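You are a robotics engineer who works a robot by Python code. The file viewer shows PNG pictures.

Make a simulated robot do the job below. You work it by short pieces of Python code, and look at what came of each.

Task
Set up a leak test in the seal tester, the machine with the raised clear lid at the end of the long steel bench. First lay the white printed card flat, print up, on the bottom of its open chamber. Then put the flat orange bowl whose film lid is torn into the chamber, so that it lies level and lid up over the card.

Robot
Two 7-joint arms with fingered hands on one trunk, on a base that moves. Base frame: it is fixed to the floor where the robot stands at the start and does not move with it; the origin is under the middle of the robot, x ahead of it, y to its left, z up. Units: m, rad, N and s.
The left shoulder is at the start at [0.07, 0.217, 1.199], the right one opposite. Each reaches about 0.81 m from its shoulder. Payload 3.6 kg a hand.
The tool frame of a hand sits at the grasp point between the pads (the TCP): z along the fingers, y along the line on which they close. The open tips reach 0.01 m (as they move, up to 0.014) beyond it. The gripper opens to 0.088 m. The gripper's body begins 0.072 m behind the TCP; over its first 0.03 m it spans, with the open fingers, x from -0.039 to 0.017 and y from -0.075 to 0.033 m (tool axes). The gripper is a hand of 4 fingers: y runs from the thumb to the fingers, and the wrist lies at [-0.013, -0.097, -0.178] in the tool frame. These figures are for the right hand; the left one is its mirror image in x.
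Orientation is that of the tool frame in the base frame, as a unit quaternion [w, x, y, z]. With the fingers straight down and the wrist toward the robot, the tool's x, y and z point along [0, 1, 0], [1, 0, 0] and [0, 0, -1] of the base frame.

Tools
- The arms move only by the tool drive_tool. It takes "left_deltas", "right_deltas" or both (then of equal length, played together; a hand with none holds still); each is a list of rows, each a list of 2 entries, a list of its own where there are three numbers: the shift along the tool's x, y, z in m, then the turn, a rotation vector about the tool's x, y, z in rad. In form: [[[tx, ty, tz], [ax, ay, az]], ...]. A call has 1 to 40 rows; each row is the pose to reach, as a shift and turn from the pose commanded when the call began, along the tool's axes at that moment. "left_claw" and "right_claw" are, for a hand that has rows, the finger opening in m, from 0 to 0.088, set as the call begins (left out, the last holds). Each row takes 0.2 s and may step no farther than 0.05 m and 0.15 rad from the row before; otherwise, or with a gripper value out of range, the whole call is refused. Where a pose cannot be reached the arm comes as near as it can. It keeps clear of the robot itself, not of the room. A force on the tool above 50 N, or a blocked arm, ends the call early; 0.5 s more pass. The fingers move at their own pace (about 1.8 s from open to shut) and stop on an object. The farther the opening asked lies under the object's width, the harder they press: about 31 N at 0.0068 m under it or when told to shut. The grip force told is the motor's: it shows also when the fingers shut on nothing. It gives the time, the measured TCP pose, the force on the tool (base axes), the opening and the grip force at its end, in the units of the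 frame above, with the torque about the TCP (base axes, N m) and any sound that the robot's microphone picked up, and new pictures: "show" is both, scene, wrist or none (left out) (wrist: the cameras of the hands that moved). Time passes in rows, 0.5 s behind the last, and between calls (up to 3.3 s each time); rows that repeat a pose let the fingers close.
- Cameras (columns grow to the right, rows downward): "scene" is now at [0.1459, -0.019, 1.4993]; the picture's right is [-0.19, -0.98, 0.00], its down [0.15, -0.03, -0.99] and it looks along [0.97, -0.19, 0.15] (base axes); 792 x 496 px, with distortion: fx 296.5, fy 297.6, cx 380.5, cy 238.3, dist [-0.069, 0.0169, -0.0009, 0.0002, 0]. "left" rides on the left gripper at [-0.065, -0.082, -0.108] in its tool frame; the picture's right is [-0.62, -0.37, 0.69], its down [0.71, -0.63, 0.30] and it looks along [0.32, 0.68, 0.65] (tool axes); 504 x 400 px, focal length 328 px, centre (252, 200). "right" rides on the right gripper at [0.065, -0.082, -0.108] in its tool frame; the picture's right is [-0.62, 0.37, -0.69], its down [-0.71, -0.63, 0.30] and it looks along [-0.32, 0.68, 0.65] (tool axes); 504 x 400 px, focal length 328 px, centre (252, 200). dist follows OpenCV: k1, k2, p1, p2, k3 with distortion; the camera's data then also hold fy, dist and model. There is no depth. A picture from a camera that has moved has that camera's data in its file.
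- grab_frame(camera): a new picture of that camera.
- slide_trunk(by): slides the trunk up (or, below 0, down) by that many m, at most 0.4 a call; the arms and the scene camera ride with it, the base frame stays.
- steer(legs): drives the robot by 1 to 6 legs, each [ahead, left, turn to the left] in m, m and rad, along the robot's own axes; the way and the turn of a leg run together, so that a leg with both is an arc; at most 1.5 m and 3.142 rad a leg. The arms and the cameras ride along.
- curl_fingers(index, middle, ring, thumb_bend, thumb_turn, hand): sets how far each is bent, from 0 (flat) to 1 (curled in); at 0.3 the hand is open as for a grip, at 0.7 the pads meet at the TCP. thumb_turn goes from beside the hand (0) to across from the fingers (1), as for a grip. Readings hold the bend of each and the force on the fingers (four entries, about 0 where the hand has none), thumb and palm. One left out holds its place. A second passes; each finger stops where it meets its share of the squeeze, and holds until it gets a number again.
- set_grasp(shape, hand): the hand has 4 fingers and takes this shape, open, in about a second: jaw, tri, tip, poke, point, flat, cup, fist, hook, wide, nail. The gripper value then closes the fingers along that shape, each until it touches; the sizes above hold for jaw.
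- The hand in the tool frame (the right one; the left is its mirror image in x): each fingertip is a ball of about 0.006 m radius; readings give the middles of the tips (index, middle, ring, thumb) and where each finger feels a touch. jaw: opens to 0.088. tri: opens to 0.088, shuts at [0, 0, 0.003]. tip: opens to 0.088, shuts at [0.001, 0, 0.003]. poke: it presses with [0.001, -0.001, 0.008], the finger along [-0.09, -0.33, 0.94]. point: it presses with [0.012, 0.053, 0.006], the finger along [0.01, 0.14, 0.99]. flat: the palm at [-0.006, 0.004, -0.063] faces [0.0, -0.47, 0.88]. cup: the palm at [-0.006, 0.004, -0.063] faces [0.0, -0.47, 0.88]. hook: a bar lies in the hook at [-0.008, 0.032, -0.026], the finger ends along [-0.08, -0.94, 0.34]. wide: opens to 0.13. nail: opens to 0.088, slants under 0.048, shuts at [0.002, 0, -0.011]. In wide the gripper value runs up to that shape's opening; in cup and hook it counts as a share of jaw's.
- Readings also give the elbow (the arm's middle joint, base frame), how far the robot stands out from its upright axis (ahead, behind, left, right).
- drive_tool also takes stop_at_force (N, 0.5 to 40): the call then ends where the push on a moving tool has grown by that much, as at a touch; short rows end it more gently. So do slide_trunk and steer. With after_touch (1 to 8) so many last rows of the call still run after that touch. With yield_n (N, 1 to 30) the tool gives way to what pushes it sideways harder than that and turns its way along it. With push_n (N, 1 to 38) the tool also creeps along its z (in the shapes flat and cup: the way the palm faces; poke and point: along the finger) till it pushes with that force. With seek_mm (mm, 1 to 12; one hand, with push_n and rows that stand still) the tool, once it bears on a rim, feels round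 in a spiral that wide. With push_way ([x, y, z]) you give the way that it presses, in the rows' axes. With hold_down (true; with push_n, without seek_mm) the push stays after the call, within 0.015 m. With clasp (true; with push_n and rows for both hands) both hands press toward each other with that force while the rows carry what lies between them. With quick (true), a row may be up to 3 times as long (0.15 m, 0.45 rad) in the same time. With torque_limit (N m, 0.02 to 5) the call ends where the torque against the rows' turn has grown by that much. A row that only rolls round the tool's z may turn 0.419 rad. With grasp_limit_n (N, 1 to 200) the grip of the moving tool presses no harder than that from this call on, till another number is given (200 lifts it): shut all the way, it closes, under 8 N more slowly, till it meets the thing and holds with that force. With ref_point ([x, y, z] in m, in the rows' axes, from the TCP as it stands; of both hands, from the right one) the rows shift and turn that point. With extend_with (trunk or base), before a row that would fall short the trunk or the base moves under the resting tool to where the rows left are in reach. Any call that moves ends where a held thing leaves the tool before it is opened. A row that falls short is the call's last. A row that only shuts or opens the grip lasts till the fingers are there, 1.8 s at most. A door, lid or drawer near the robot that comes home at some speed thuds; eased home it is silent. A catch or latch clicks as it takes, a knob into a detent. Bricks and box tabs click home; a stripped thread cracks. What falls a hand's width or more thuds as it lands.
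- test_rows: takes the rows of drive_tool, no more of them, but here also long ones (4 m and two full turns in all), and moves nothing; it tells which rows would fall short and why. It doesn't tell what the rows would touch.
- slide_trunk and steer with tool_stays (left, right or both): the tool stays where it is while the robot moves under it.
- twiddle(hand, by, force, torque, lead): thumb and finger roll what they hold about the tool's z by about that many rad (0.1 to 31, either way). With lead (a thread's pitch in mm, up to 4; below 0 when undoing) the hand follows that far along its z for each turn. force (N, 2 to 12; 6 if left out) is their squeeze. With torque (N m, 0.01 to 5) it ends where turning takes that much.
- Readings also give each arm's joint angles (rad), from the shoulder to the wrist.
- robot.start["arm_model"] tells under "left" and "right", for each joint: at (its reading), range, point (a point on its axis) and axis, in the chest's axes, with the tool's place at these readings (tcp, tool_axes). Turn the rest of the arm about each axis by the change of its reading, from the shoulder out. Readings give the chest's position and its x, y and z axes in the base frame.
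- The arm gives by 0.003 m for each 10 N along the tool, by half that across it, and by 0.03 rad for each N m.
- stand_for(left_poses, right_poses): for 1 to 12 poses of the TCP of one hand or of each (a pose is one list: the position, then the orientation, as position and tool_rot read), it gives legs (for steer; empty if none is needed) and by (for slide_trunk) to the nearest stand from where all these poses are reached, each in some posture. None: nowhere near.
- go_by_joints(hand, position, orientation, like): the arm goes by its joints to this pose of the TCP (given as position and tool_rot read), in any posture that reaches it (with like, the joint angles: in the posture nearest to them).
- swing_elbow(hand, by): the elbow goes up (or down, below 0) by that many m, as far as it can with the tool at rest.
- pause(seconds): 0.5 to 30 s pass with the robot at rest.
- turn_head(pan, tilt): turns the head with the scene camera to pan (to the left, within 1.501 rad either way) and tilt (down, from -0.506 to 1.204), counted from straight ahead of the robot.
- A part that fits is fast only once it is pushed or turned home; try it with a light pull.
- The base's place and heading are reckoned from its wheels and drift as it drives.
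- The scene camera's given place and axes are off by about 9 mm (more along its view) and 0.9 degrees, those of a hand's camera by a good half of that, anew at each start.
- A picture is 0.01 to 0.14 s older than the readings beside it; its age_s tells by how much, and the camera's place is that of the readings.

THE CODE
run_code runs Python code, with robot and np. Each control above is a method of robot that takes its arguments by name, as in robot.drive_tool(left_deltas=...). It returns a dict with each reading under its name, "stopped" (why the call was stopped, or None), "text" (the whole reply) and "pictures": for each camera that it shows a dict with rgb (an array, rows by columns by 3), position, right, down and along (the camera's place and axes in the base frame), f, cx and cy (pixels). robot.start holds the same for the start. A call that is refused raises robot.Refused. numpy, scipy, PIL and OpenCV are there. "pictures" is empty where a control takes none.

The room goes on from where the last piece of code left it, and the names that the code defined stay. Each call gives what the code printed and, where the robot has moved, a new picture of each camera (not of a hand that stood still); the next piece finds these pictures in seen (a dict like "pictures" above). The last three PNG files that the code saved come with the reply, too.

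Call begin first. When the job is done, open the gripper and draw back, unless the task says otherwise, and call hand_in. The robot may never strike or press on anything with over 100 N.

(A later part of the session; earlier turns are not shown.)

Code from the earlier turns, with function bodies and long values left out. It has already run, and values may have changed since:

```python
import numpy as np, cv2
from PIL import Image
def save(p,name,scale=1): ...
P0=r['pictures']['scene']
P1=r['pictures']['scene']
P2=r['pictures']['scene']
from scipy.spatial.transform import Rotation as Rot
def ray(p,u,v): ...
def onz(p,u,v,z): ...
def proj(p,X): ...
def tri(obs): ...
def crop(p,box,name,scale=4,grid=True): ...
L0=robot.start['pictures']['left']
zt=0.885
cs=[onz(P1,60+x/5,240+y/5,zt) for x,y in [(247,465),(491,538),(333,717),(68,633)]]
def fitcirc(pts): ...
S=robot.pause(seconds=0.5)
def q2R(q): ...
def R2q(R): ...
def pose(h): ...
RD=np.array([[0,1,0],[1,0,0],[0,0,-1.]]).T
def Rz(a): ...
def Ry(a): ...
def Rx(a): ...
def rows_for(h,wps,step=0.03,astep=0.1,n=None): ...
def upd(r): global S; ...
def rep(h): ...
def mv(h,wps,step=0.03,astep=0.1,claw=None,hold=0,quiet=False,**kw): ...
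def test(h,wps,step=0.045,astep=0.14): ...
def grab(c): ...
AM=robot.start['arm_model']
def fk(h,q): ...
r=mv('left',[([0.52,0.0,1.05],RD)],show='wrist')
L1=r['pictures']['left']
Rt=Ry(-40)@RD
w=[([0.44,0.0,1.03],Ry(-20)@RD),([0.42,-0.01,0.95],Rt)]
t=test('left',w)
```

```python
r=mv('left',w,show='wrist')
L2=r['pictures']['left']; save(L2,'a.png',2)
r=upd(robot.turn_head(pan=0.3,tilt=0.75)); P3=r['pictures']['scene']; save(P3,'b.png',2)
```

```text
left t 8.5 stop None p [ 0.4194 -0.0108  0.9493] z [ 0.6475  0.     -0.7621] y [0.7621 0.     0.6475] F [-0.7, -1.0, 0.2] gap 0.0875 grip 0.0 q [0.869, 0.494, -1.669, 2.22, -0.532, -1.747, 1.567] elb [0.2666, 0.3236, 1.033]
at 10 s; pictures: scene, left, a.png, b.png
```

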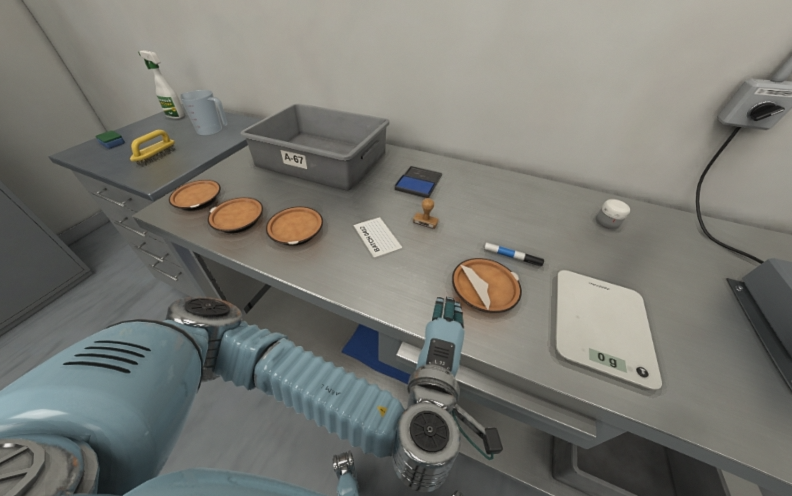

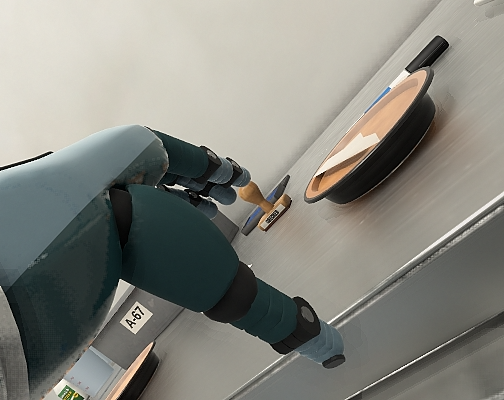

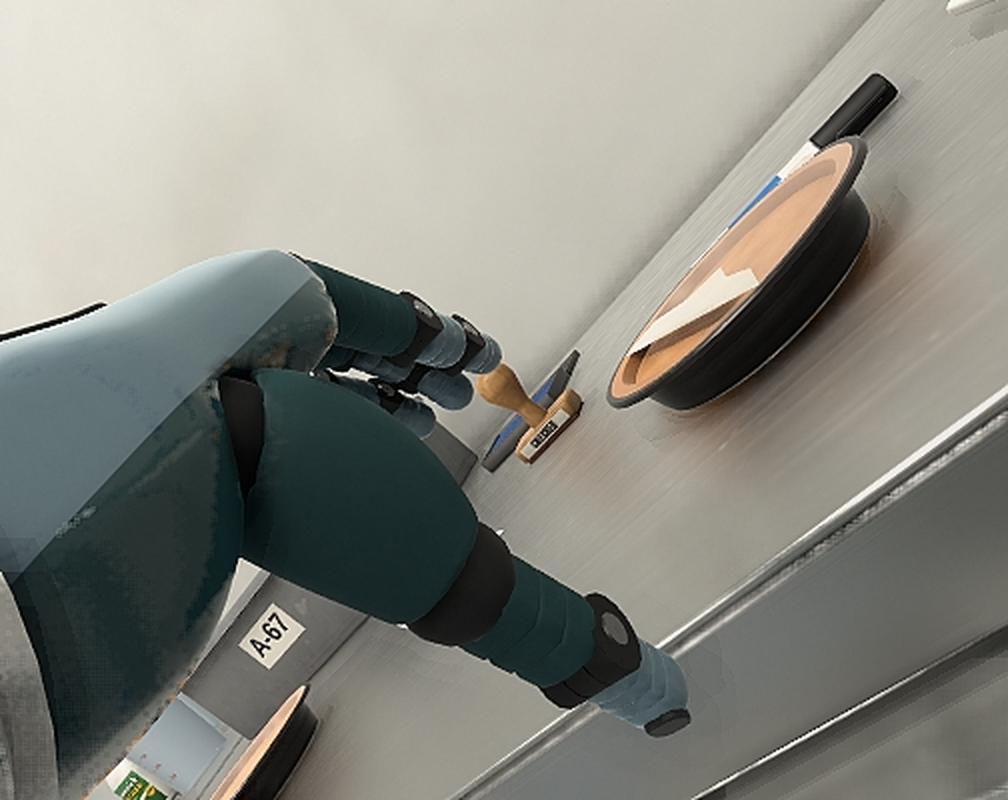

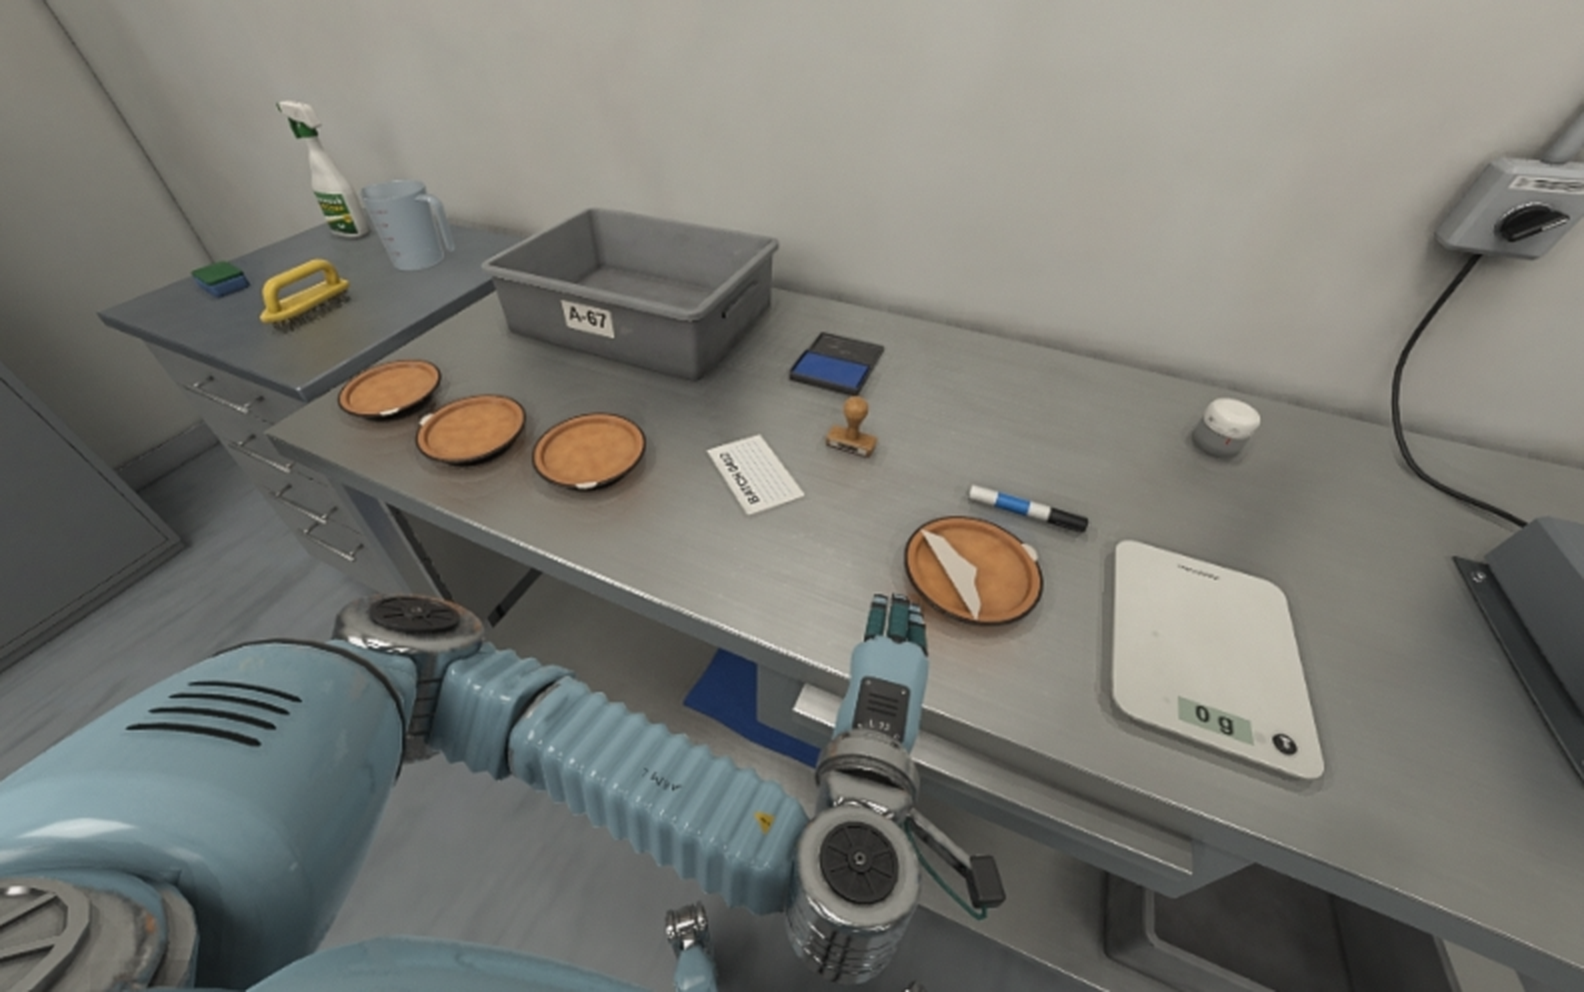

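```python
from PIL import ImageDraw
def virt(p,target,f=1500,w=1000,h=600):
    a=np.array(target)-p['position']; a/=np.linalg.norm(a)
    rt=np.cross(a,[0,0,1.]); rt/=np.linalg.norm(rt); dn=np.cross(a,rt)
    uu,vv=np.meshgrid(np.arange(w),np.arange(h))
    D=a+((uu-w/2)/f)[...,None]*rt+((vv-h/2)/f)[...,None]*dn
    uv=projf(p,D.reshape(-1,3)+p['position']).reshape(h,w,2).astype(np.float32)
    return dict(rgb=cv2.remap(p['rgb'],uv[...,0],uv[...,1],cv2.INTER_CUBIC),position=p['position'],right=rt,down=dn,along=a,f=f,cx=w/2,cy=h/2)
def projf(p,X):
    X=np.atleast_2d(X)-np.array(p['position'])
    z=X@p['along']; x=(X@p['right'])/z; y=(X@p['down'])/z
    if 'dist' in p:
        k1,k2,p1,p2,k3=p['dist']; r2=x*x+y*y; g=1+k1*r2+k2*r2*r2+k3*r2**3
        x,y=x*g+2*p1*x*y+p2*(r2+2*x*x),y*g+p1*(r2+2*y*y)+2*p2*x*y
    uv=np.stack([x*p['f']+p['cx'],y*p.get('fy',p['f'])+p['cy']],1); uv[z<=0]=-1000
    return uv
def ortho(p,z,c,half=0.15,res=0.0004,name=None,g=0.05):
    n=int(2*half/res); ii,jj=np.meshgrid(np.arange(n),np.arange(n),indexing='ij')
    X=np.stack([c[0]+half-ii*res,c[1]+half-jj*res,np.full(ii.shape,z)],-1)
    uv=projf(p,X.reshape(-1,3)).reshape(n,n,2).astype(np.float32)
    im=cv2.remap(p['rgb'],uv[...,0],uv[...,1],cv2.INTER_CUBIC)
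    I=Image.fromarray(im); d=ImageDraw.Draw(I)
    for x in np.arange(np.ceil((c[0]-half)/g)*g,c[0]+half,g):
        i=(c[0]+half-x)/res; d.text((2,i-5),'%.2f'%x,fill=(255,0,0))
        for y in np.arange(np.ceil((c[1]-half)/g)*g,c[1]+half,g):
            j=(c[1]+half-y)/res; d.line([(j-4,i),(j+4,i)],fill=(255,0,0)); d.line([(j,i-4),(j,i+4)],fill=(255,0,0)); d.text((j-10,2),'%.2f'%y,fill=(255,0,0))
    if name: I.save(name)
    return I
V=virt(L2,[0.584,-0.065,0.9]); save(V,'a.png')
print(tri([(L0,397,259),(L1,334,189.5),(L2,316,175)]))
print(tri([(L1,418,160.5),(L2,375,134.5)]))
print(tri([(L0,381,167),(L1,328.5,103)]))
print(tri([(L0,219,347.5),(L1,168,307)]),tri([(L0,286.5,380),(L1,228.5,333)]))
```

```text
(array([ 0.6122, -0.0256,  0.9276]), [0.0007, 0.0023, 0.0022])
(array([ 0.5796, -0.0869,  0.9193]), [0.0033, 0.0033])
(array([ 0.7158, -0.0771,  0.9013]), [0.0007, 0.0007])
(array([0.6944, 0.2546, 0.9009]), [0.0003, 0.0003]) (array([0.6035, 0.1735, 0.8941]), [0.0005, 0.0005])
at 10 s; pictures: a.png
```

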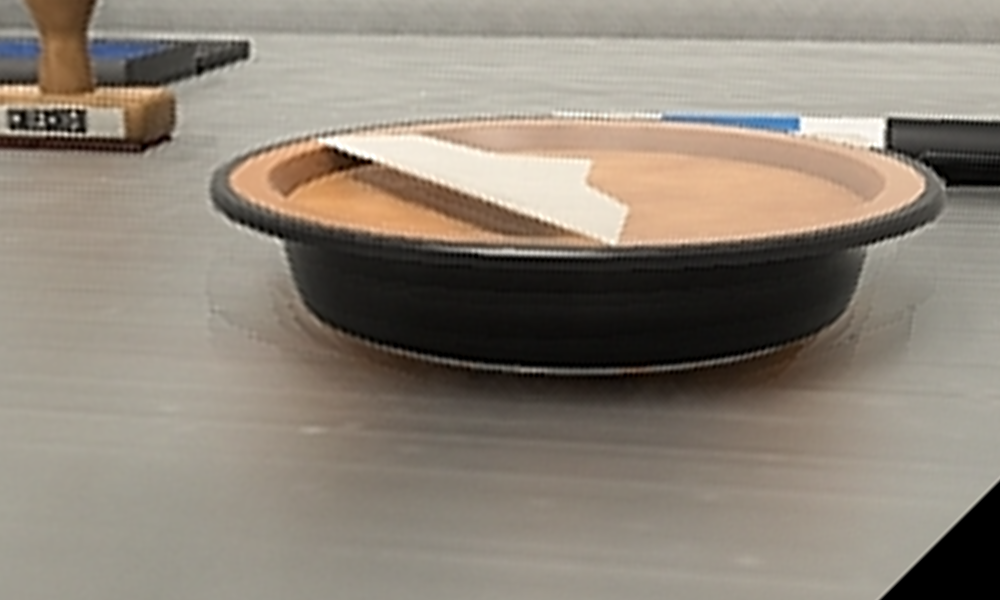

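```python
mv('left',[([0.44,0.05,1.02],Ry(-20)@RD),([0.53,0.25,1.0],RD)],claw=0.05)
L3=grab('left')
mv('left',[([0.53,0.25,0.93],RD)])
r=mv('left',[([0.53,0.25,0.885],RD)],step=0.002,stop_at_force=2)
print(r['text'])
p,R=pose('left'); tips=np.array(S['left_fingertips'])@R.T+p; print(tips)
mv('left',[([0.53,0.25,0.96],RD)])
L4=grab('left')
ortho(L3,0.9,[0.62,0.2],0.2,0.0005,'a.png'); ortho(P3,0.9,[0.62,0.2],0.2,0.0005,'b.png')
```

```text
left t 12.5 stop None p [0.5329 0.2488 1.0005] z [-0.0014 -0.0042 -1.    ] y [ 1.     -0.     -0.0014] F [0.6, -0.7, -0.7] gap 0.0501 grip 0.1 q [0.96, 1.183, -0.956, 2.032, 0.937, -1.236, 0.817] elb [0.1821, 0.4654, 1.1446]
left t 13.6 stop None p [0.5298 0.2513 0.9283] z [-0.0042  0.0042 -1.    ] y [ 1.     -0.0028 -0.0042] F [-0.4, 0.8, 0.0] gap 0.0501 grip 0.2 q [0.833, 1.166, -1.023, 1.988, 0.789, -1.096, 0.867] elb [0.1761, 0.4618, 1.1253]
left t 16.5 stop stopped in row 12 (left hand): the force on the tool changed by as much as was asked; the commanded pose now lies on the row's line, as far along as the tool got p [0.5289 0.2506 0.9104] z [ 0.0014  0.0042 -1.    ] y [ 1.     -0.0028  0.0014] F [0.4, 0.0, 0.3] gap 0.0501 grip 0.1 q [0.799, 1.155, -1.037, 1.97, 0.745, -1.056, 0.885] elb [0.1768, 0.4627, 1.117]
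time: 16.5
left_position: [0.5289, 0.2506, 0.9104]
left_tool_rot: [-0.001, 0.708, 0.706, 0.002]
left_wrist_force: [0.4, 0.0, 0.3]
left_moment: [0.05, -0.02, -0.02]
left_finger_gap: 0.0501
left_grip_force: 0.1
left_shape: jaw
left_bend: [0.47, 0.48, 0.47, 0.48, 1.0]
left_finger forces: [0.0, 0.3, 0.0, 0.0, 0.2, 0.1]
left_fingertips: [[-0.0049, 0.0305, 0.0046], [0.0098, 0.0311, 0.0029], [0.0231, 0.0319, -0.0013], [-0.0005, -0.0313, 0.0026]]
left_touch: [-, [0.0055, 0.03, 0.0108], -, -]
left_joint angles: [0.799, 1.155, -1.037, 1.97, 0.745, -1.056, 0.885]
left_elbow: [0.1768, 0.4627, 1.117]
right_position: [0.2996, -0.451, 0.983]
right_tool_rot: [0.0, 0.706, 0.708, 0.0]
right_wrist_force: [-0.2, 0.4, -0.6]
right_moment: [-0.01, 0.03, 0.02]
right_finger_gap: 0.0877
right_grip_force: 0.0
right_shape: jaw
right_bend: [0.3, 0.3, 0.3, 0.3, 0.97]
right_finger forces: [0.0, 0.0, 0.0, 0.0, 0.1, 0.0]
right_fingertips: [[0.0049, 0.049, 0.0023], [-0.009, 0.05, 0.0026], [-0.0227, 0.0506, -0.0004], [0.0007, -0.05, 0.0012]]
right_joint angles: [0.41, 2.545, -1.176, 2.374, 0.045, 0.133, 1.85]
right_elbow: [-0.0092, -0.3955, 1.4014]
left joints allow a turn about the tool's z of: [3.491, -2.269]
trunk travel left (down, up): [-0.691, 0.249]
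robot x, y, heading: [0.0016, 0.0005, 0.0]
stands out: [0.587, 0.316, 0.534, 0.51]
chest position: [0.0, -0.0004, 1.2007]
chest axes: [[1.0, 0.0, 0.0], [0.0, 1.0, 0.0], [0.0, 0.0, 1.0]]
head pan, tilt: [0.3, 0.752]
stopped in row 12 (left hand): the force on the tool changed by as much as was asked; the commanded pose now lies on the row's line, as far along as the tool got
[[0.5594 0.2456 0.9058]
 [0.56   0.2603 0.9076]
 [0.5609 0.2736 0.9118]
 [0.4976 0.2502 0.9078]]
left t 17.3 stop None p [0.5323 0.2495 0.9585] z [ 0.0028 -0.0028 -1.    ] y [ 1.     -0.0042  0.0028] F [-0.8, -0.5, 0.5] gap 0.0502 grip 0.1 q [0.866, 1.175, -0.976, 2.011, 0.848, -1.15, 0.841] elb [0.1805, 0.4623, 1.1288]
at 17 s; pictures: scene, left, a.png, b.png
```

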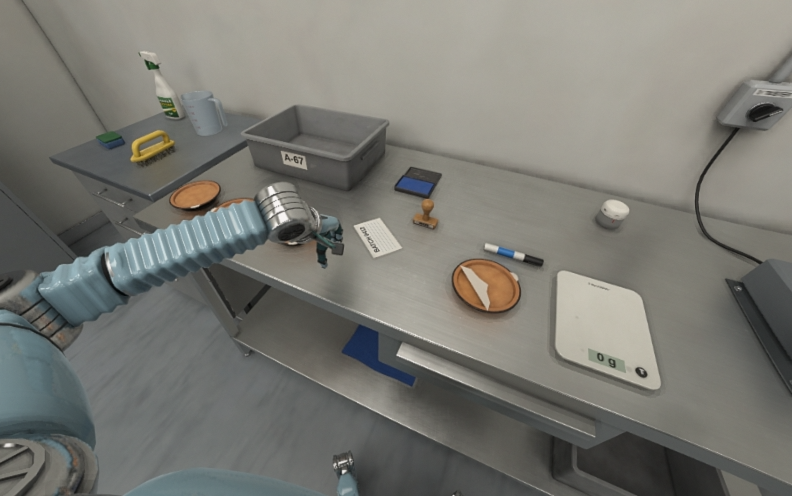

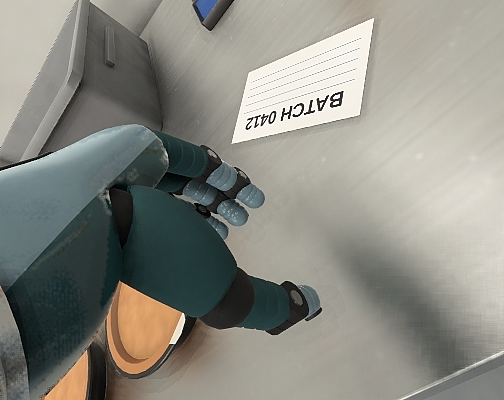

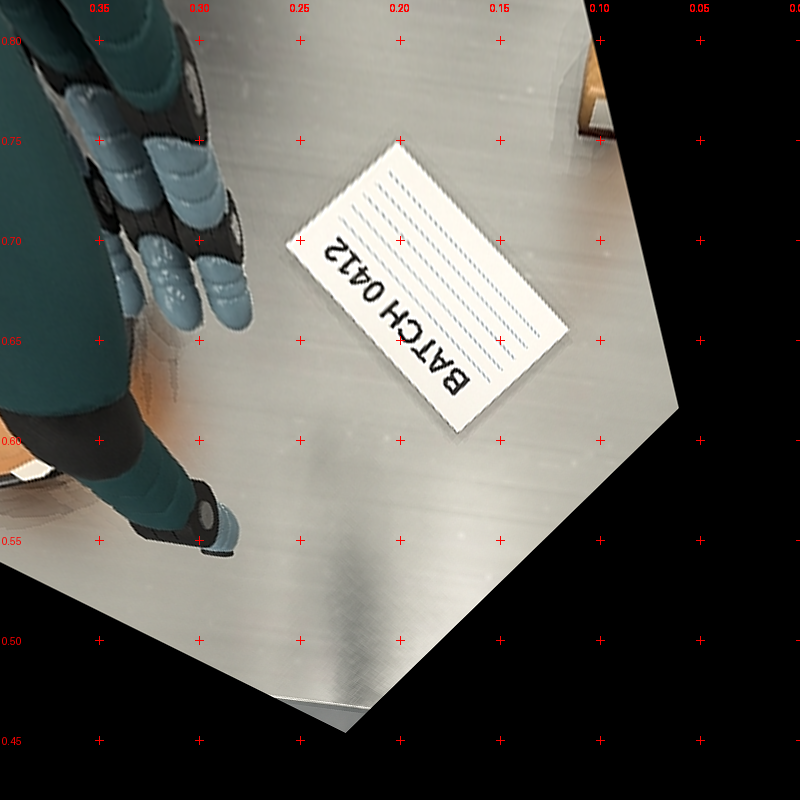

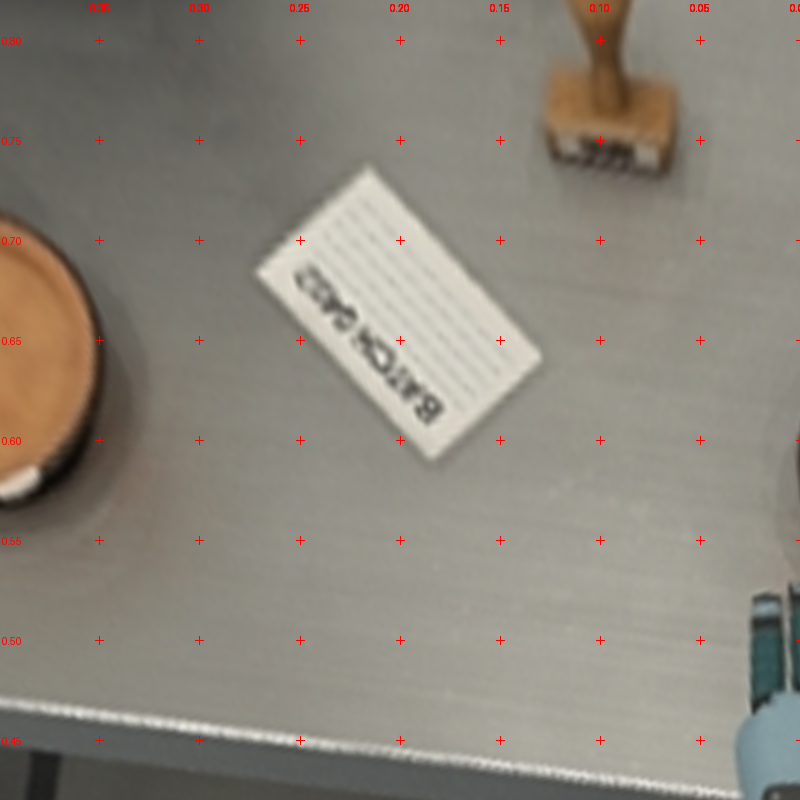

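```python
ZT=0.8997
def handrec(h):
    p=grab(h); p['hand']=h; p['tp'],p['tR']=pose(h); p['tips']=np.array(S[h+'_fingertips']); return p
def card_corners(p,guess,z=ZT):
    # refine edges along normals starting from guessed pixel corners
    g=cv2.cvtColor(p['rgb'],cv2.COLOR_RGB2GRAY).astype(np.float32)
    c=np.array(guess,float); cen=c.mean(0)
    from scipy.ndimage import map_coordinates
    for rng in (7,2.5):
        lines=[]
        for i in range(4):
            a,b=c[i],c[(i+1)%4]; t=(b-a)/np.linalg.norm(b-a); n=np.array([t[1],-t[0]])
            if n@(a-cen)<0: n=-n
            pts=[]
            for s in np.linspace(0.1,0.9,30):
                o=a+(b-a)*s; ds=np.arange(-rng,rng+.01,0.1); Q=o+ds[:,None]*n
                v=map_coordinates(g,[Q[:,1],Q[:,0]],order=3,mode='nearest'); gr=np.gradient(v)
                pts.append(Q[np.argmin(gr)])
            l=cv2.fitLine(np.array(pts,np.float32),cv2.DIST_L1,0,0.01,0.01).ravel(); lines.append(l)
        new=[]
        for i in range(4):
            l1,l2=lines[i-1],lines[i]; s=np.linalg.solve(np.array([l1[:2],-l2[:2]]).T,l2[2:]-l1[2:]); new.append(l1[2:]+s[0]*l1[:2])
        c=np.array(new,float)
    return c
CW=np.array([[0.749,0.202,ZT],[0.6555,0.1155,ZT],[0.604,0.171,ZT],[0.6975,0.257,ZT]])
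views=[]
for pos,R in [([0.62,0.30,1.02],Rz(0)@RD),([0.60,0.22,1.03],Rz(42)@RD),([0.66,0.24,1.03],Rz(70)@Ry(10)@RD),([0.62,0.32,1.02],Rz(-35)@Ry(-15)@RD)]:
    print(test('left',[(pos,R)])['text'][:0])
    mv('left',[(pos,R)],hold=2)
    v=handrec('left'); views.append(v); print(proj(v,CW))
Image.fromarray(np.vstack([np.hstack([views[0]['rgb'],views[1]['rgb']]),np.hstack([views[2]['rgb'],views[3]['rgb']])])).save('a.png')
```

```text
every row is in reach
left fingertips at the last pose, as now bent (base frame): [[0.649, 0.297, 1.017], [0.649, 0.311, 1.018], [0.65, 0.325, 1.021], [0.587, 0.302, 1.018]]

left t 19.0 stop None p [0.6176 0.3013 1.0214] z [ 0.0014 -0.0042 -1.    ] y [1.     0.0057 0.0014] F [0.8, -0.3, 0.1] gap 0.0502 grip 0.1 q [1.063, 0.993, -0.906, 1.6, 0.997, -1.223, 0.513] elb [0.2255, 0.4411, 1.1322]
[[370.416   98.5089]
 [578.2526  46.2731]
 [580.0482 166.7294]
 [358.7513 180.2503]]
every row is in reach
left fingertips at the last pose, as now bent (base frame): [[0.627, 0.238, 1.026], [0.617, 0.248, 1.027], [0.609, 0.259, 1.03], [0.577, 0.2, 1.027]]

left t 21.3 stop None p [0.6    0.2221 1.0306] z [-0.0018  0.0008 -1.    ] y [ 0.742   0.6704 -0.0008] F [-0.3, -0.1, -0.4] gap 0.0502 grip 0.0 q [1.169, 0.689, -1.025, 1.639, 0.607, -1.794, 1.379] elb [0.2869, 0.373, 1.1228]
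[[414.2515 105.9502]
 [586.6275 208.1643]
 [468.8073 298.186 ]
 [347.6771 176.8231]]
every row is in reach
left fingertips at the last pose, as now bent (base frame): [[0.675, 0.265, 1.02], [0.662, 0.27, 1.021], [0.65, 0.276, 1.024], [0.65, 0.21, 1.032]]

left t 23.0 stop None p [0.6598 0.2403 1.0278] z [-0.0578 -0.1578 -0.9858] y [ 0.3331  0.9278 -0.168 ] F [0.4, -0.8, -0.4] gap 0.0502 grip 0.0 q [1.318, 0.379, -0.967, 0.972, 0.583, -1.854, 1.541] elb [0.3307, 0.297, 1.1534]
[[481.2454 181.5009]
 [579.0071 411.6253]
 [420.2871 408.2756]
 [367.4945 217.0975]]
every row is in reach
left fingertips at the last pose, as now bent (base frame): [[0.643, 0.297, 1.025], [0.651, 0.308, 1.026], [0.66, 0.32, 1.029], [0.597, 0.335, 1.01]]

left t 27.3 stop None p [0.621  0.3169 1.0214] z [ 0.2094 -0.1553 -0.9654] y [ 0.7866 -0.5597  0.2607] F [0.6, 0.6, -0.4] gap 0.0502 grip 0.1 q [0.892, 1.093, -0.747, 1.468, 1.656, -0.904, -0.504] elb [0.1958, 0.4552, 1.126]
[[331.2297 180.6149]
 [445.9665  87.4055]
 [500.7165 132.7806]
 [351.1676 234.2548]]
at 27 s; pictures: scene, left, a.png
```

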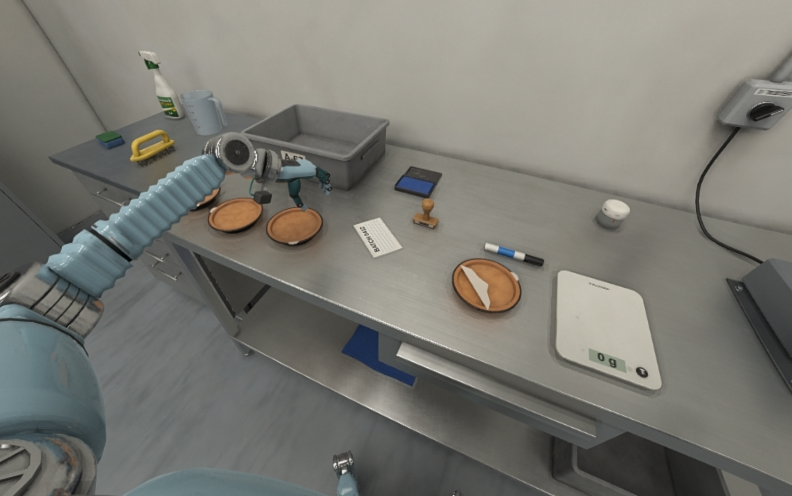

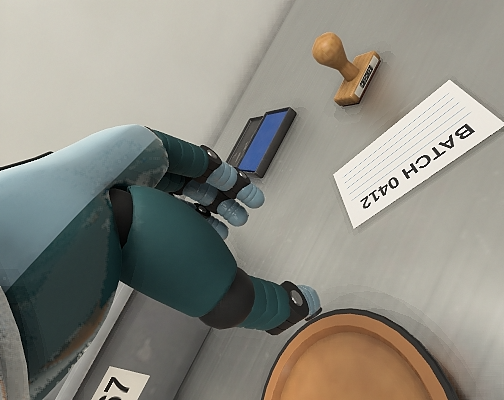

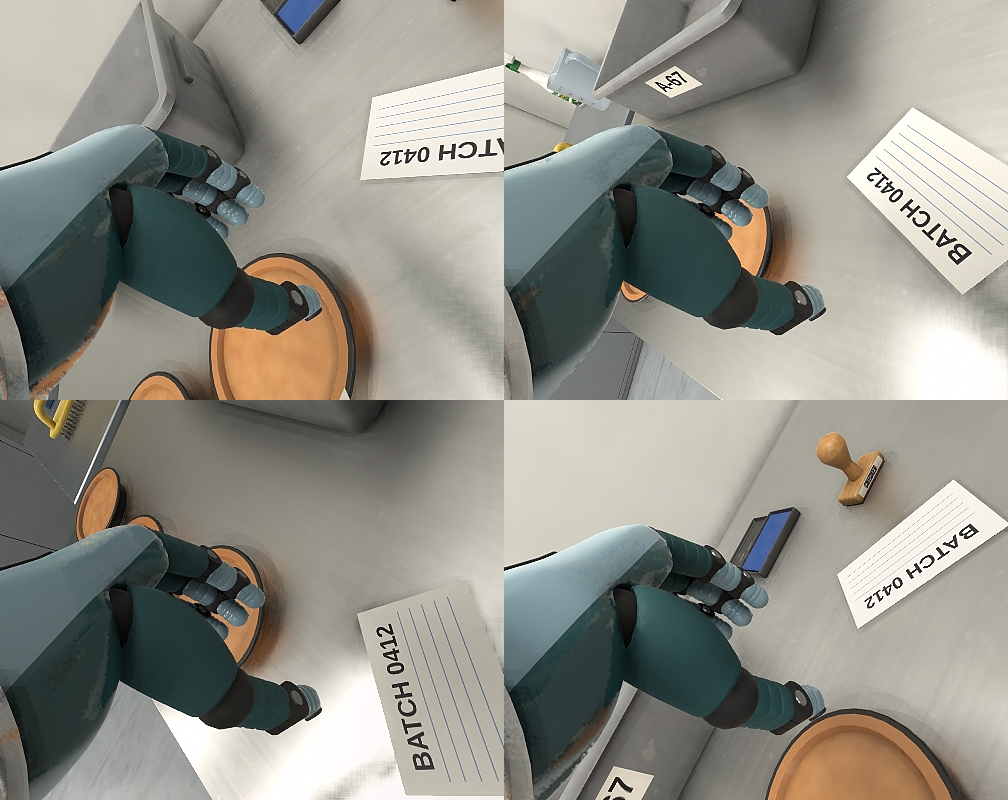

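```python
from scipy.optimize import least_squares
def sub(p,uv,w=3):
    g=cv2.cvtColor(p['rgb'],cv2.COLOR_RGB2GRAY)
    c=np.array([uv],np.float32).reshape(-1,1,2)
    return cv2.cornerSubPix(g,c,(w,w),(-1,-1),(3,40,0.01)).reshape(2)
CAL={'left':np.zeros(6),'scene':np.zeros(6),'right':np.zeros(6)}
def cor(p,cam,c=None):
    c=CAL[cam] if c is None else c
    M=np.array([p['right'],p['down'],p['along']]).T
    q=dict(p); q['position']=np.array(p['position'])+M@c[:3]; M2=M@Rot.from_rotvec(c[3:]).as_matrix()
    q['right'],q['down'],q['along']=M2.T; return q
obs=[]
for v,d in zip(views+[L0,L1],[{0:(372,97),3:(361,180)},{0:(410,107),2:(459,294),3:(342,177)},{0:(470,180),2:(405,396),3:(357,214)},{0:(333,175),1:(451,80),3:(354,228)},{3:(219,347.5),2:(286.5,380)},{3:(168,307),2:(228.5,333)}]):
    for k,uv in d.items():
        s=sub(v,uv); 
        if np.linalg.norm(s-uv)>2: s=np.array(uv)
        obs.append(('left',v,k,s))
for v in (L3,L4):
    c=card_corners(v,proj(v,CW))
    for k in range(4): obs.append(('left',v,k,c[k]))
CWs=CW+[-0.012,0.014,0]
for v in (P1,P3,seen['scene']):
    c=card_corners(v,proj(v,CWs))
    for k in range(4): obs.append(('scene',v,k,c[k]))
# extra points: scale T button, marker end
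ext=[('scene',P0,4,(558,350.5)),('scene',P1,4,(402.5,301.5)),('scene',P3,4,(642,372)),
     ('scene',P0,5,(386,292)),('scene',P1,5,(229,322)),('scene',P2,5,(543,329)),('scene',P3,5,(461,265)),('left',L0,5,(397,259)),('left',L1,5,(334,189.5)),('left',L2,5,(316,175))]
obs+=ext
def res(x):
    cl,cs=x[:6],x[6:12]; W=np.vstack([np.c_[x[12:20].reshape(4,2),np.full(4,ZT+0.0005)],x[20:26].reshape(2,3)]); out=[]
    for cam,v,k,uv in obs:
        out+=list(projf(cor(v,cam,cl if cam=='left' else cs),W[k])[0]-uv)
    out+=list(cl[:3]/0.003)+list(cl[3:]/0.006)+list(cs[:3]/0.006)+list(cs[3:]/0.01)
    return np.array(out)
x0=np.r_[np.zeros(12),CW[:,:2].ravel(),0.457,-0.338,0.915,0.612,-0.025,0.925]
sol=least_squares(res,x0,loss='soft_l1'); x=sol.x
print(x[:6],x[6:12]); print(x[12:20].reshape(4,2),x[20:]); print(np.round(res(x)[:-12].reshape(-1,2).T,1))
CAL['left']=x[:6];CAL['scene']=x[6:12]
CW=np.c_[x[12:20].reshape(4,2),np.full(4,ZT)]
print([np.linalg.norm(CW[i]-CW[(i+1)%4]) for i in range(4)],CW.mean(0))
Pc=cor(P3,'scene'); ortho(Pc,ZT,[0.6,0.1],0.4,0.0008,'a.png',g=0.1)
```

```text
[-0.0021  0.0068 -0.0049  0.0005  0.0063  0.007 ] [ 0.0034 -0.002   0.0066 -0.0003  0.0109  0.0039]
[[0.7415 0.2034]
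 [0.6468 0.1185]
 [0.5961 0.1751]
 [0.6905 0.2604]] [ 0.46   -0.3504  0.9106  0.6063 -0.0209  0.9244]
[[-0.2 -1.   0.2 -0.7 -0.6 -3.4  1.3  1.1  1.5 -0.4  0.8 -0.1 -0.2  0.4
  -0.2  0.6  0.7  0.   0.5  0.1 -0.1 -0.9 -0.2  0.2 -0.2 -0.6  0.1  0.3
   0.   0.1  0.5  0.3 -0.2  0.2  0.5  0.1 -0.  -0.  -0.7  0.5 -0.4 -0.3
   0.2  1.2 -3.3]
 [-0.6  0.1  0.2  1.   0.3 -1.2  0.8  0.1  0.3  0.1  1.   0.1 -0.1 -0.2
  -0.9 -0.4  0.3  0.4  0.  -0.8 -0.3 -0.1 -0.3  0.2  0.3 -0.   0.   0.1
  -0.  -0.2  0.2  0.1 -0.1 -0.   0.2  0.   0.1 -0.1 -0.6 -0.2  0.1 -0.
  -0.2 -1.5  1.9]]
[np.float64(0.1271954041491513), np.float64(0.07592158172088576), np.float64(0.1272741049049414), np.float64(0.07647530607981717)] [0.6687 0.1894 0.8997]
at 27 s; pictures: a.png
```

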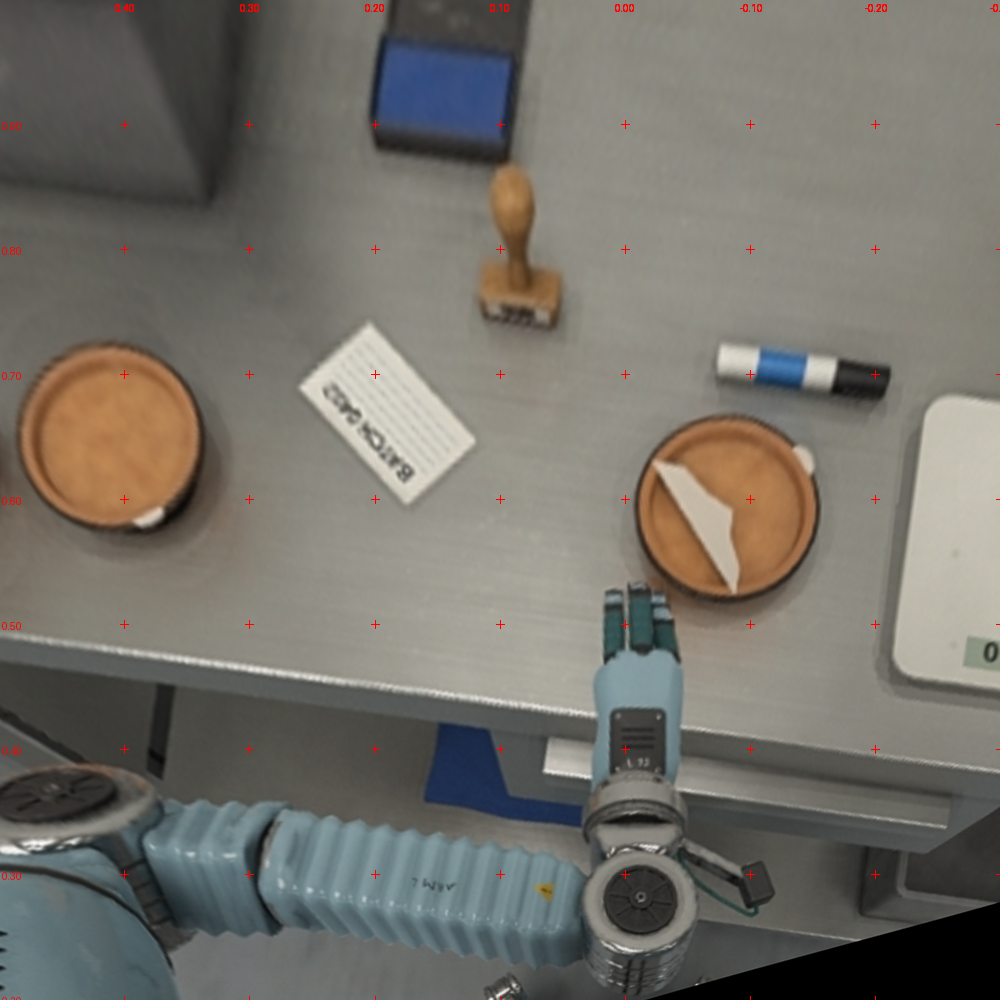

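```python
cc=CW.mean(0); d=(CW[0]+CW[3]-CW[1]-CW[2]); d/=np.linalg.norm(d); yaw=np.degrees(np.arctan2(d[1],d[0])); print(yaw)
Rc=Rz(yaw)@Ry(2)@RD
pc=cc+0.018*d-0.003*Rc[:,0]
mv('left',[([0.65,0.24,1.02],Rz(10)@RD),([pc[0],pc[1],0.98],Rc)],claw=0.042)
mv('left',[([pc[0],pc[1],0.925],Rc)],step=0.015,hold=2)
p,R=pose('left'); print(np.array(S['left_fingertips'])@R.T+p)
r=mv('left',[([pc[0],pc[1],0.903],Rc)],step=0.001,stop_at_force=3,show='wrist')
print(S['left_finger forces'],S.get('left_touch'))
p,R=pose('left'); print(np.array(S['left_fingertips'])@R.T+p)
```

```text
42.00076957476487
left t 30.8 stop None p [0.6844 0.2011 0.9795] z [-0.0283 -0.0247 -0.9993] y [ 0.7372  0.6746 -0.0376] F [0.4, -0.3, -0.6] gap 0.0417 grip 0.0 q [1.225, 0.396, -1.066, 1.08, 0.529, -1.55, 1.265] elb [0.3236, 0.302, 1.125]
left t 32.1 stop None p [0.6849 0.1998 0.9239] z [-0.0232 -0.0225 -0.9995] y [ 0.7446  0.6667 -0.0323] F [-0.2, 0.1, -0.2] gap 0.0417 grip 0.0 q [1.166, 0.386, -1.127, 1.04, 0.517, -1.443, 1.316] elb [0.3195, 0.2972, 1.1067]
[[0.7086 0.2136 0.92  ]
 [0.6991 0.2244 0.9199]
 [0.691  0.2356 0.9234]
 [0.6636 0.1819 0.9229]]
left t 35.6 stop stopped in row 15 (left hand): the force on the tool changed by as much as was asked; the commanded pose now lies on the row's line, as far along as the tool got p [0.6834 0.1993 0.9146] z [-0.0232 -0.0225 -0.9995] y [ 0.7446  0.6667 -0.0323] F [0.2, -0.1, 0.1] gap 0.0417 grip 0.0 q [1.148, 0.382, -1.129, 1.03, 0.504, -1.424, 1.325] elb [0.3209, 0.2951, 1.1008]
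[0.5, 0.0, 0.0, 0.1, 0.0, 0.0] [[-0.0081, 0.0272, 0.0098], None, None, None]
[[0.7071 0.2131 0.9107]
 [0.6976 0.2239 0.9106]
 [0.6895 0.2351 0.9141]
 [0.6621 0.1814 0.9136]]
at 36 s; pictures: scene, left
```

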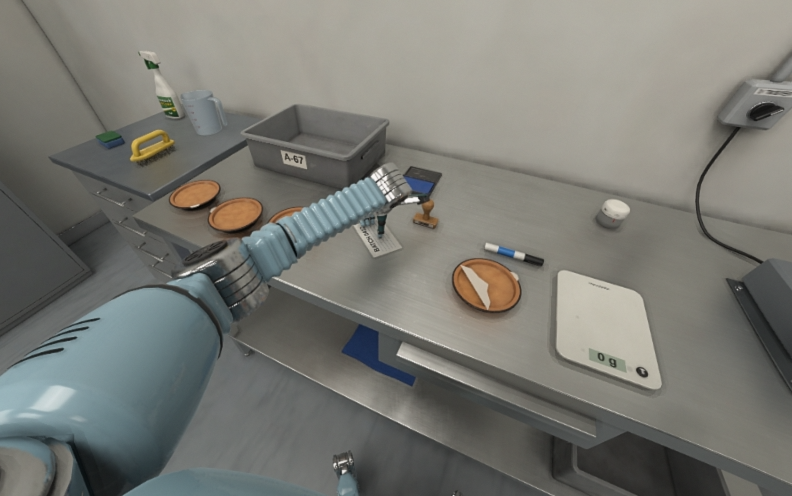

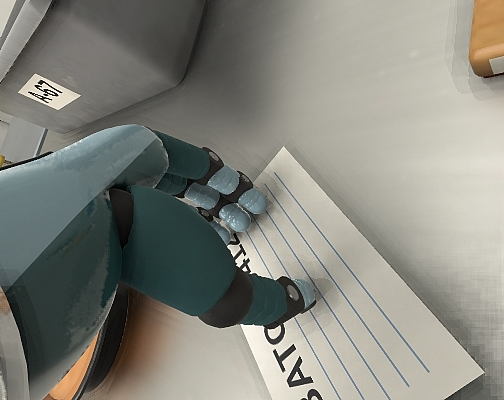

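```python
Rc=Rz(yaw)@Ry(-1.5)@RD
mv('left',[([pc[0],pc[1],0.92],Rc)],hold=2)
p,R=pose('left'); print(np.array(S['left_fingertips'])@R.T+p)
r=upd(robot.drive_tool(left_deltas=[[[0,0,0],[0,0,0]]]*12,push_n=3,show='wrist')); rep('left')
print(r['text'])
p,R=pose('left'); print(np.array(S['left_fingertips'])@R.T+p)
```

```text
left t 36.3 stop None p [0.6854 0.1983 0.9188] z [ 0.0199  0.0152 -0.9997] y [0.7447 0.6669 0.025 ] F [0.1, 0.0, 0.1] gap 0.042 grip 0.1 q [1.147, 0.389, -1.148, 1.066, 0.457, -1.429, 1.361] elb [0.3184, 0.2967, 1.1044]
[[0.7092 0.2123 0.9165]
 [0.6998 0.223  0.9164]
 [0.6915 0.2341 0.9199]
 [0.6641 0.1805 0.9162]]
left t 38.9 stop None p [0.6848 0.1992 0.9127] z [ 0.0209  0.0125 -0.9997] y [0.7447 0.6669 0.024 ] F [0.6, 0.5, 3.7] gap 0.042 grip 0.0 q [1.14, 0.386, -1.147, 1.056, 0.454, -1.417, 1.361] elb [0.3185, 0.2994, 1.0974]
time: 38.9
left_position: [0.6848, 0.1992, 0.9127]
left_tool_rot: [0.007, 0.408, 0.913, 0.01]
left_wrist_force: [0.6, 0.5, 3.7]
left_mean force: [-0.02, 0.38, 1.83]
left_moment: [-0.07, 0.08, -0.01]
left_finger_gap: 0.042
left_grip_force: 0.0
left_shape: jaw
left_bend: [0.51, 0.51, 0.51, 0.53, 1.0]
left_finger forces: [0.0, 0.0, 0.0, 0.1, 4.2, 0.0]
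left_fingertips: [[-0.0055, 0.027, 0.003], [0.0088, 0.0271, 0.0031], [0.0226, 0.0284, -0.0004], [-0.0003, -0.0277, 0.0028]]
left_touch: [-, -, -, [-0.0031, -0.0315, 0.0104]]
left_joint angles: [1.14, 0.386, -1.147, 1.056, 0.454, -1.417, 1.361]
left_elbow: [0.3185, 0.2994, 1.0974]
right_position: [0.2975, -0.452, 0.9844]
right_tool_rot: [0.0, 0.706, 0.708, 0.0]
right_wrist_force: [0.7, -0.1, -0.6]
right_mean force: [-0.05, 0.07, -0.14]
right_moment: [0.0, -0.02, 0.01]
right_finger_gap: 0.0877
right_grip_force: 0.2
right_shape: jaw
right_bend: [0.3, 0.3, 0.3, 0.3, 0.97]
right_finger forces: [0.1, 0.1, 0.1, 0.0, 0.0, 0.0]
right_fingertips: [[0.0049, 0.049, 0.0023], [-0.009, 0.05, 0.0026], [-0.0227, 0.0506, -0.0004], [0.0007, -0.05, 0.0012]]
right_joint angles: [0.41, 2.55, -1.173, 2.374, 0.045, 0.138, 1.852]
right_elbow: [-0.0061, -0.3947, 1.4009]
left joints allow a turn about the tool's z of: [1.92, -0.524]
trunk travel left (down, up): [-0.689, 0.251]
robot x, y, heading: [0.0016, 0.0005, 0.0]
stands out: [0.727, 0.316, 0.374, 0.51]
chest position: [-0.0004, -0.0006, 1.199]
chest axes: [[1.0, 0.0, 0.0007], [0.0, 1.0, 0.0], [-0.0007, 0.0, 1.0]]
head pan, tilt: [0.3, 0.752]
[[0.7086 0.2131 0.9104]
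 [0.6992 0.2239 0.9102]
 [0.6909 0.235  0.9137]
 [0.6644 0.1805 0.9092]]
at 39 s; pictures: scene, left
```

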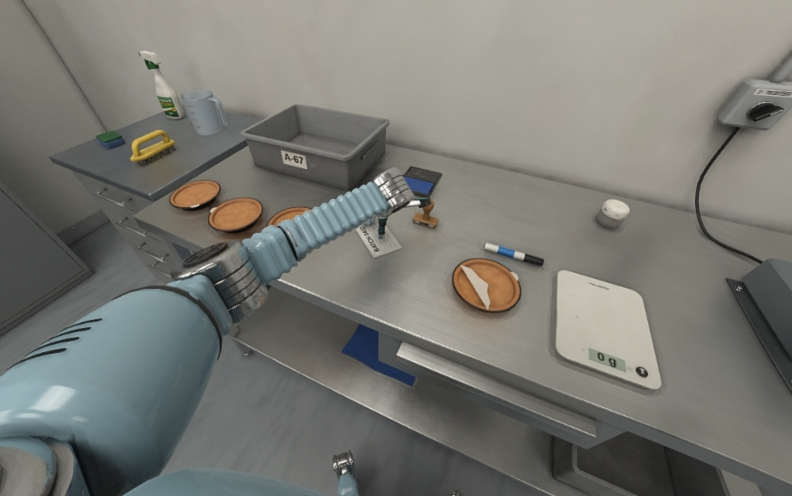

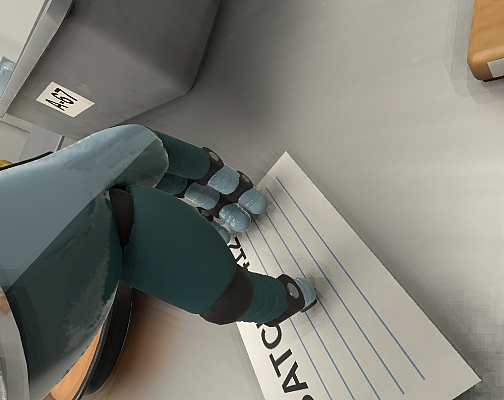

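```python
for k in range(3):
    rows=[[[0,0,0],[-0.008,0,0]],[[0,0,0],[-0.016,0,0]]]; rows+=[rows[-1]]*6
    r=upd(robot.drive_tool(left_deltas=rows,push_n=4,ref_point=[0,-0.028,0.01])); rep('left')
    print(S['left_finger forces'],S.get('left_touch'),S['left_mean force'])
    f=S['left_finger forces']
    if f[0]+f[1]>1.0: break
```

```text
left t 40.9 stop None p [0.6846 0.198  0.9131] z [ 0.0291  0.0308 -0.9991] y [0.7461 0.6645 0.0422] F [0.1, -0.6, 5.0] gap 0.0423 grip 0.1 q [1.138, 0.386, -1.155, 1.065, 0.436, -1.421, 1.372] elb [0.3185, 0.2994, 1.0974]
[0.0, 0.0, 0.0, 0.0, 5.0, 0.0] [None, None, None, [-0.0042, -0.0306, 0.0108]] [0.36, 0.21, 3.57]
left t 43.0 stop None p [0.6842 0.1984 0.913 ] z [ 0.0376  0.0402 -0.9985] y [0.7415 0.6687 0.0548] F [-0.6, 0.2, 4.9] gap 0.0425 grip 0.1 q [1.134, 0.386, -1.161, 1.073, 0.419, -1.424, 1.386] elb [0.3174, 0.2974, 1.0962]
[0.0, 0.0, 0.1, 0.1, 4.6, 0.1] [None, None, None, [-0.0036, -0.0313, 0.0088]] [0.45, -0.1, 3.76]
left t 44.8 stop None p [0.6845 0.1985 0.9142] z [ 0.0532  0.0507 -0.9973] y [0.7406 0.6679 0.0735] F [-1.7, 0.9, 4.0] gap 0.0425 grip 0.1 q [1.133, 0.389, -1.166, 1.086, 0.405, -1.426, 1.398] elb [0.3197, 0.2997, 1.0972]
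[0.0, 0.0, 0.1, 0.0, 4.0, 0.0] [None, None, None, [-0.003, -0.0308, 0.0083]] [-0.42, 0.47, 4.11]
at 45 s; pictures: scene
```

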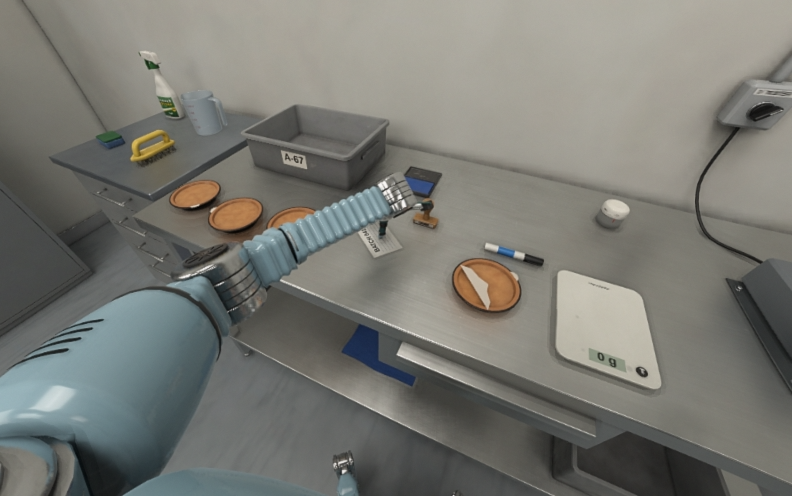

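```python
for a in (0.06,0.015,0.015,0.015):
    rows=[[[0,0,0],[a*k/4,0,0]] for k in (1,2,3,4)]; rows+=[rows[-1]]*6
    r=upd(robot.drive_tool(left_deltas=rows,push_n=4,ref_point=[0,-0.028,0.01])); rep('left')
    print(S['left_finger forces'],S.get('left_touch'),S['left_mean force'])
    f=S['left_finger forces']
    if f[0]+f[1]>1.0: break
p,R=pose('left'); print(np.array(S['left_fingertips'])@R.T+p)
```

```text
left t 47.2 stop None p [0.6846 0.1986 0.9123] z [ 0.0085  0.0093 -0.9999] y [0.7437 0.6684 0.0126] F [0.3, 0.1, 3.1] gap 0.0425 grip 0.0 q [1.138, 0.379, -1.138, 1.045, 0.456, -1.421, 1.351] elb [0.3175, 0.296, 1.0992]
[0.6, 0.0, 0.1, 0.1, 2.7, 0.0] [[-0.0084, 0.0288, 0.0094], None, None, [-0.001, -0.0311, 0.0089]] [-0.31, 0.35, 3.64]
left t 49.5 stop None p [0.6848 0.1987 0.9126] z [ 0.0026  0.001  -1.    ] y [0.745  0.6671 0.0026] F [0.6, 1.2, 3.3] gap 0.0421 grip 0.0 q [1.138, 0.377, -1.131, 1.035, 0.464, -1.417, 1.34] elb [0.3175, 0.296, 1.0992]
[0.1, 4.2, 0.0, 0.0, 0.1, 0.1] [None, [0.0079, 0.0266, 0.0099], None, None] [0.03, -0.02, 4.19]
[[0.7086 0.2126 0.9097]
 [0.6991 0.2233 0.9096]
 [0.6909 0.2345 0.9131]
 [0.6635 0.1798 0.911 ]]
at 50 s; pictures: scene, left
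```

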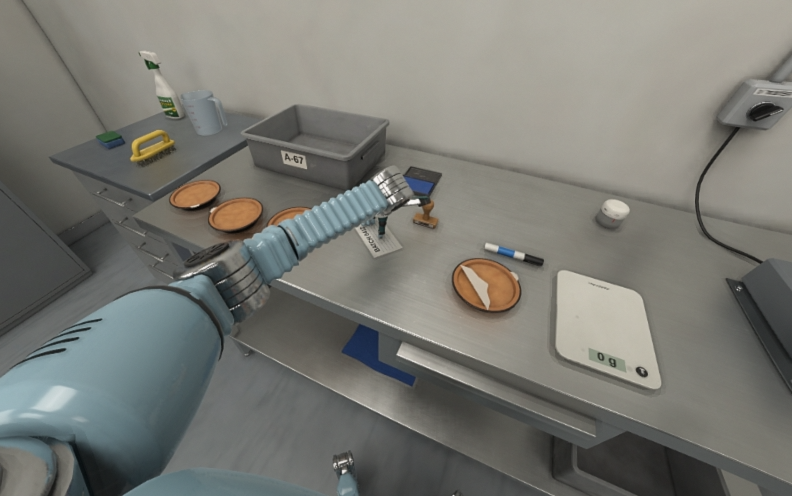

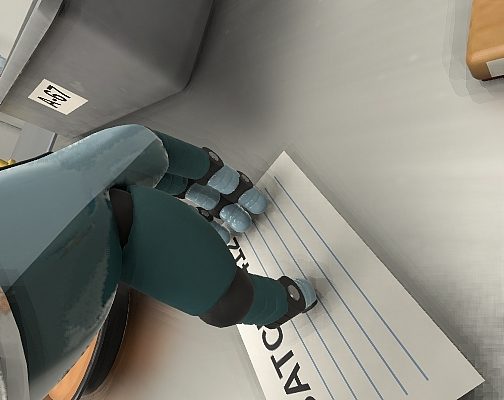

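```python
nb=np.array([np.cos(np.radians(-7.5)),np.sin(np.radians(-7.5)),0]); tb=np.array([-nb[1],nb[0],0])
p,R=pose('left')
Ra=Rz(yaw)@Ry(-0.5)@RD; Rb=Rz(18)@Ry(-0.5)@RD
r=mv('left',[(p,Ra),([0.63,0.21,p[2]],Rb)],step=0.005,astep=0.03,push_n=4,hold=2,show='both')
print(S['left_finger forces'],S.get('left_touch'))
ortho(cor(r['pictures']['left'],'left'),ZT,[0.58,0.2],0.2,0.0005,'a.png')
```

```text
left t 53.3 stop None p [0.6291 0.2092 0.9129] z [-0.0028 -0.0004 -1.    ] y [ 0.9507  0.3102 -0.0028] F [0.7, -0.7, 2.9] gap 0.0426 grip 0.1 q [1.004, 0.705, -1.101, 1.508, 0.586, -1.281, 1.079] elb [0.2689, 0.377, 1.0872]
[1.1, 1.1, 0.1, 0.0, 0.9, 0.0] [[-0.0079, 0.0292, 0.0094], [0.007, 0.0259, 0.0097], None, [-0.0028, -0.0325, 0.0099]]
at 53 s; pictures: scene, left, a.png
```

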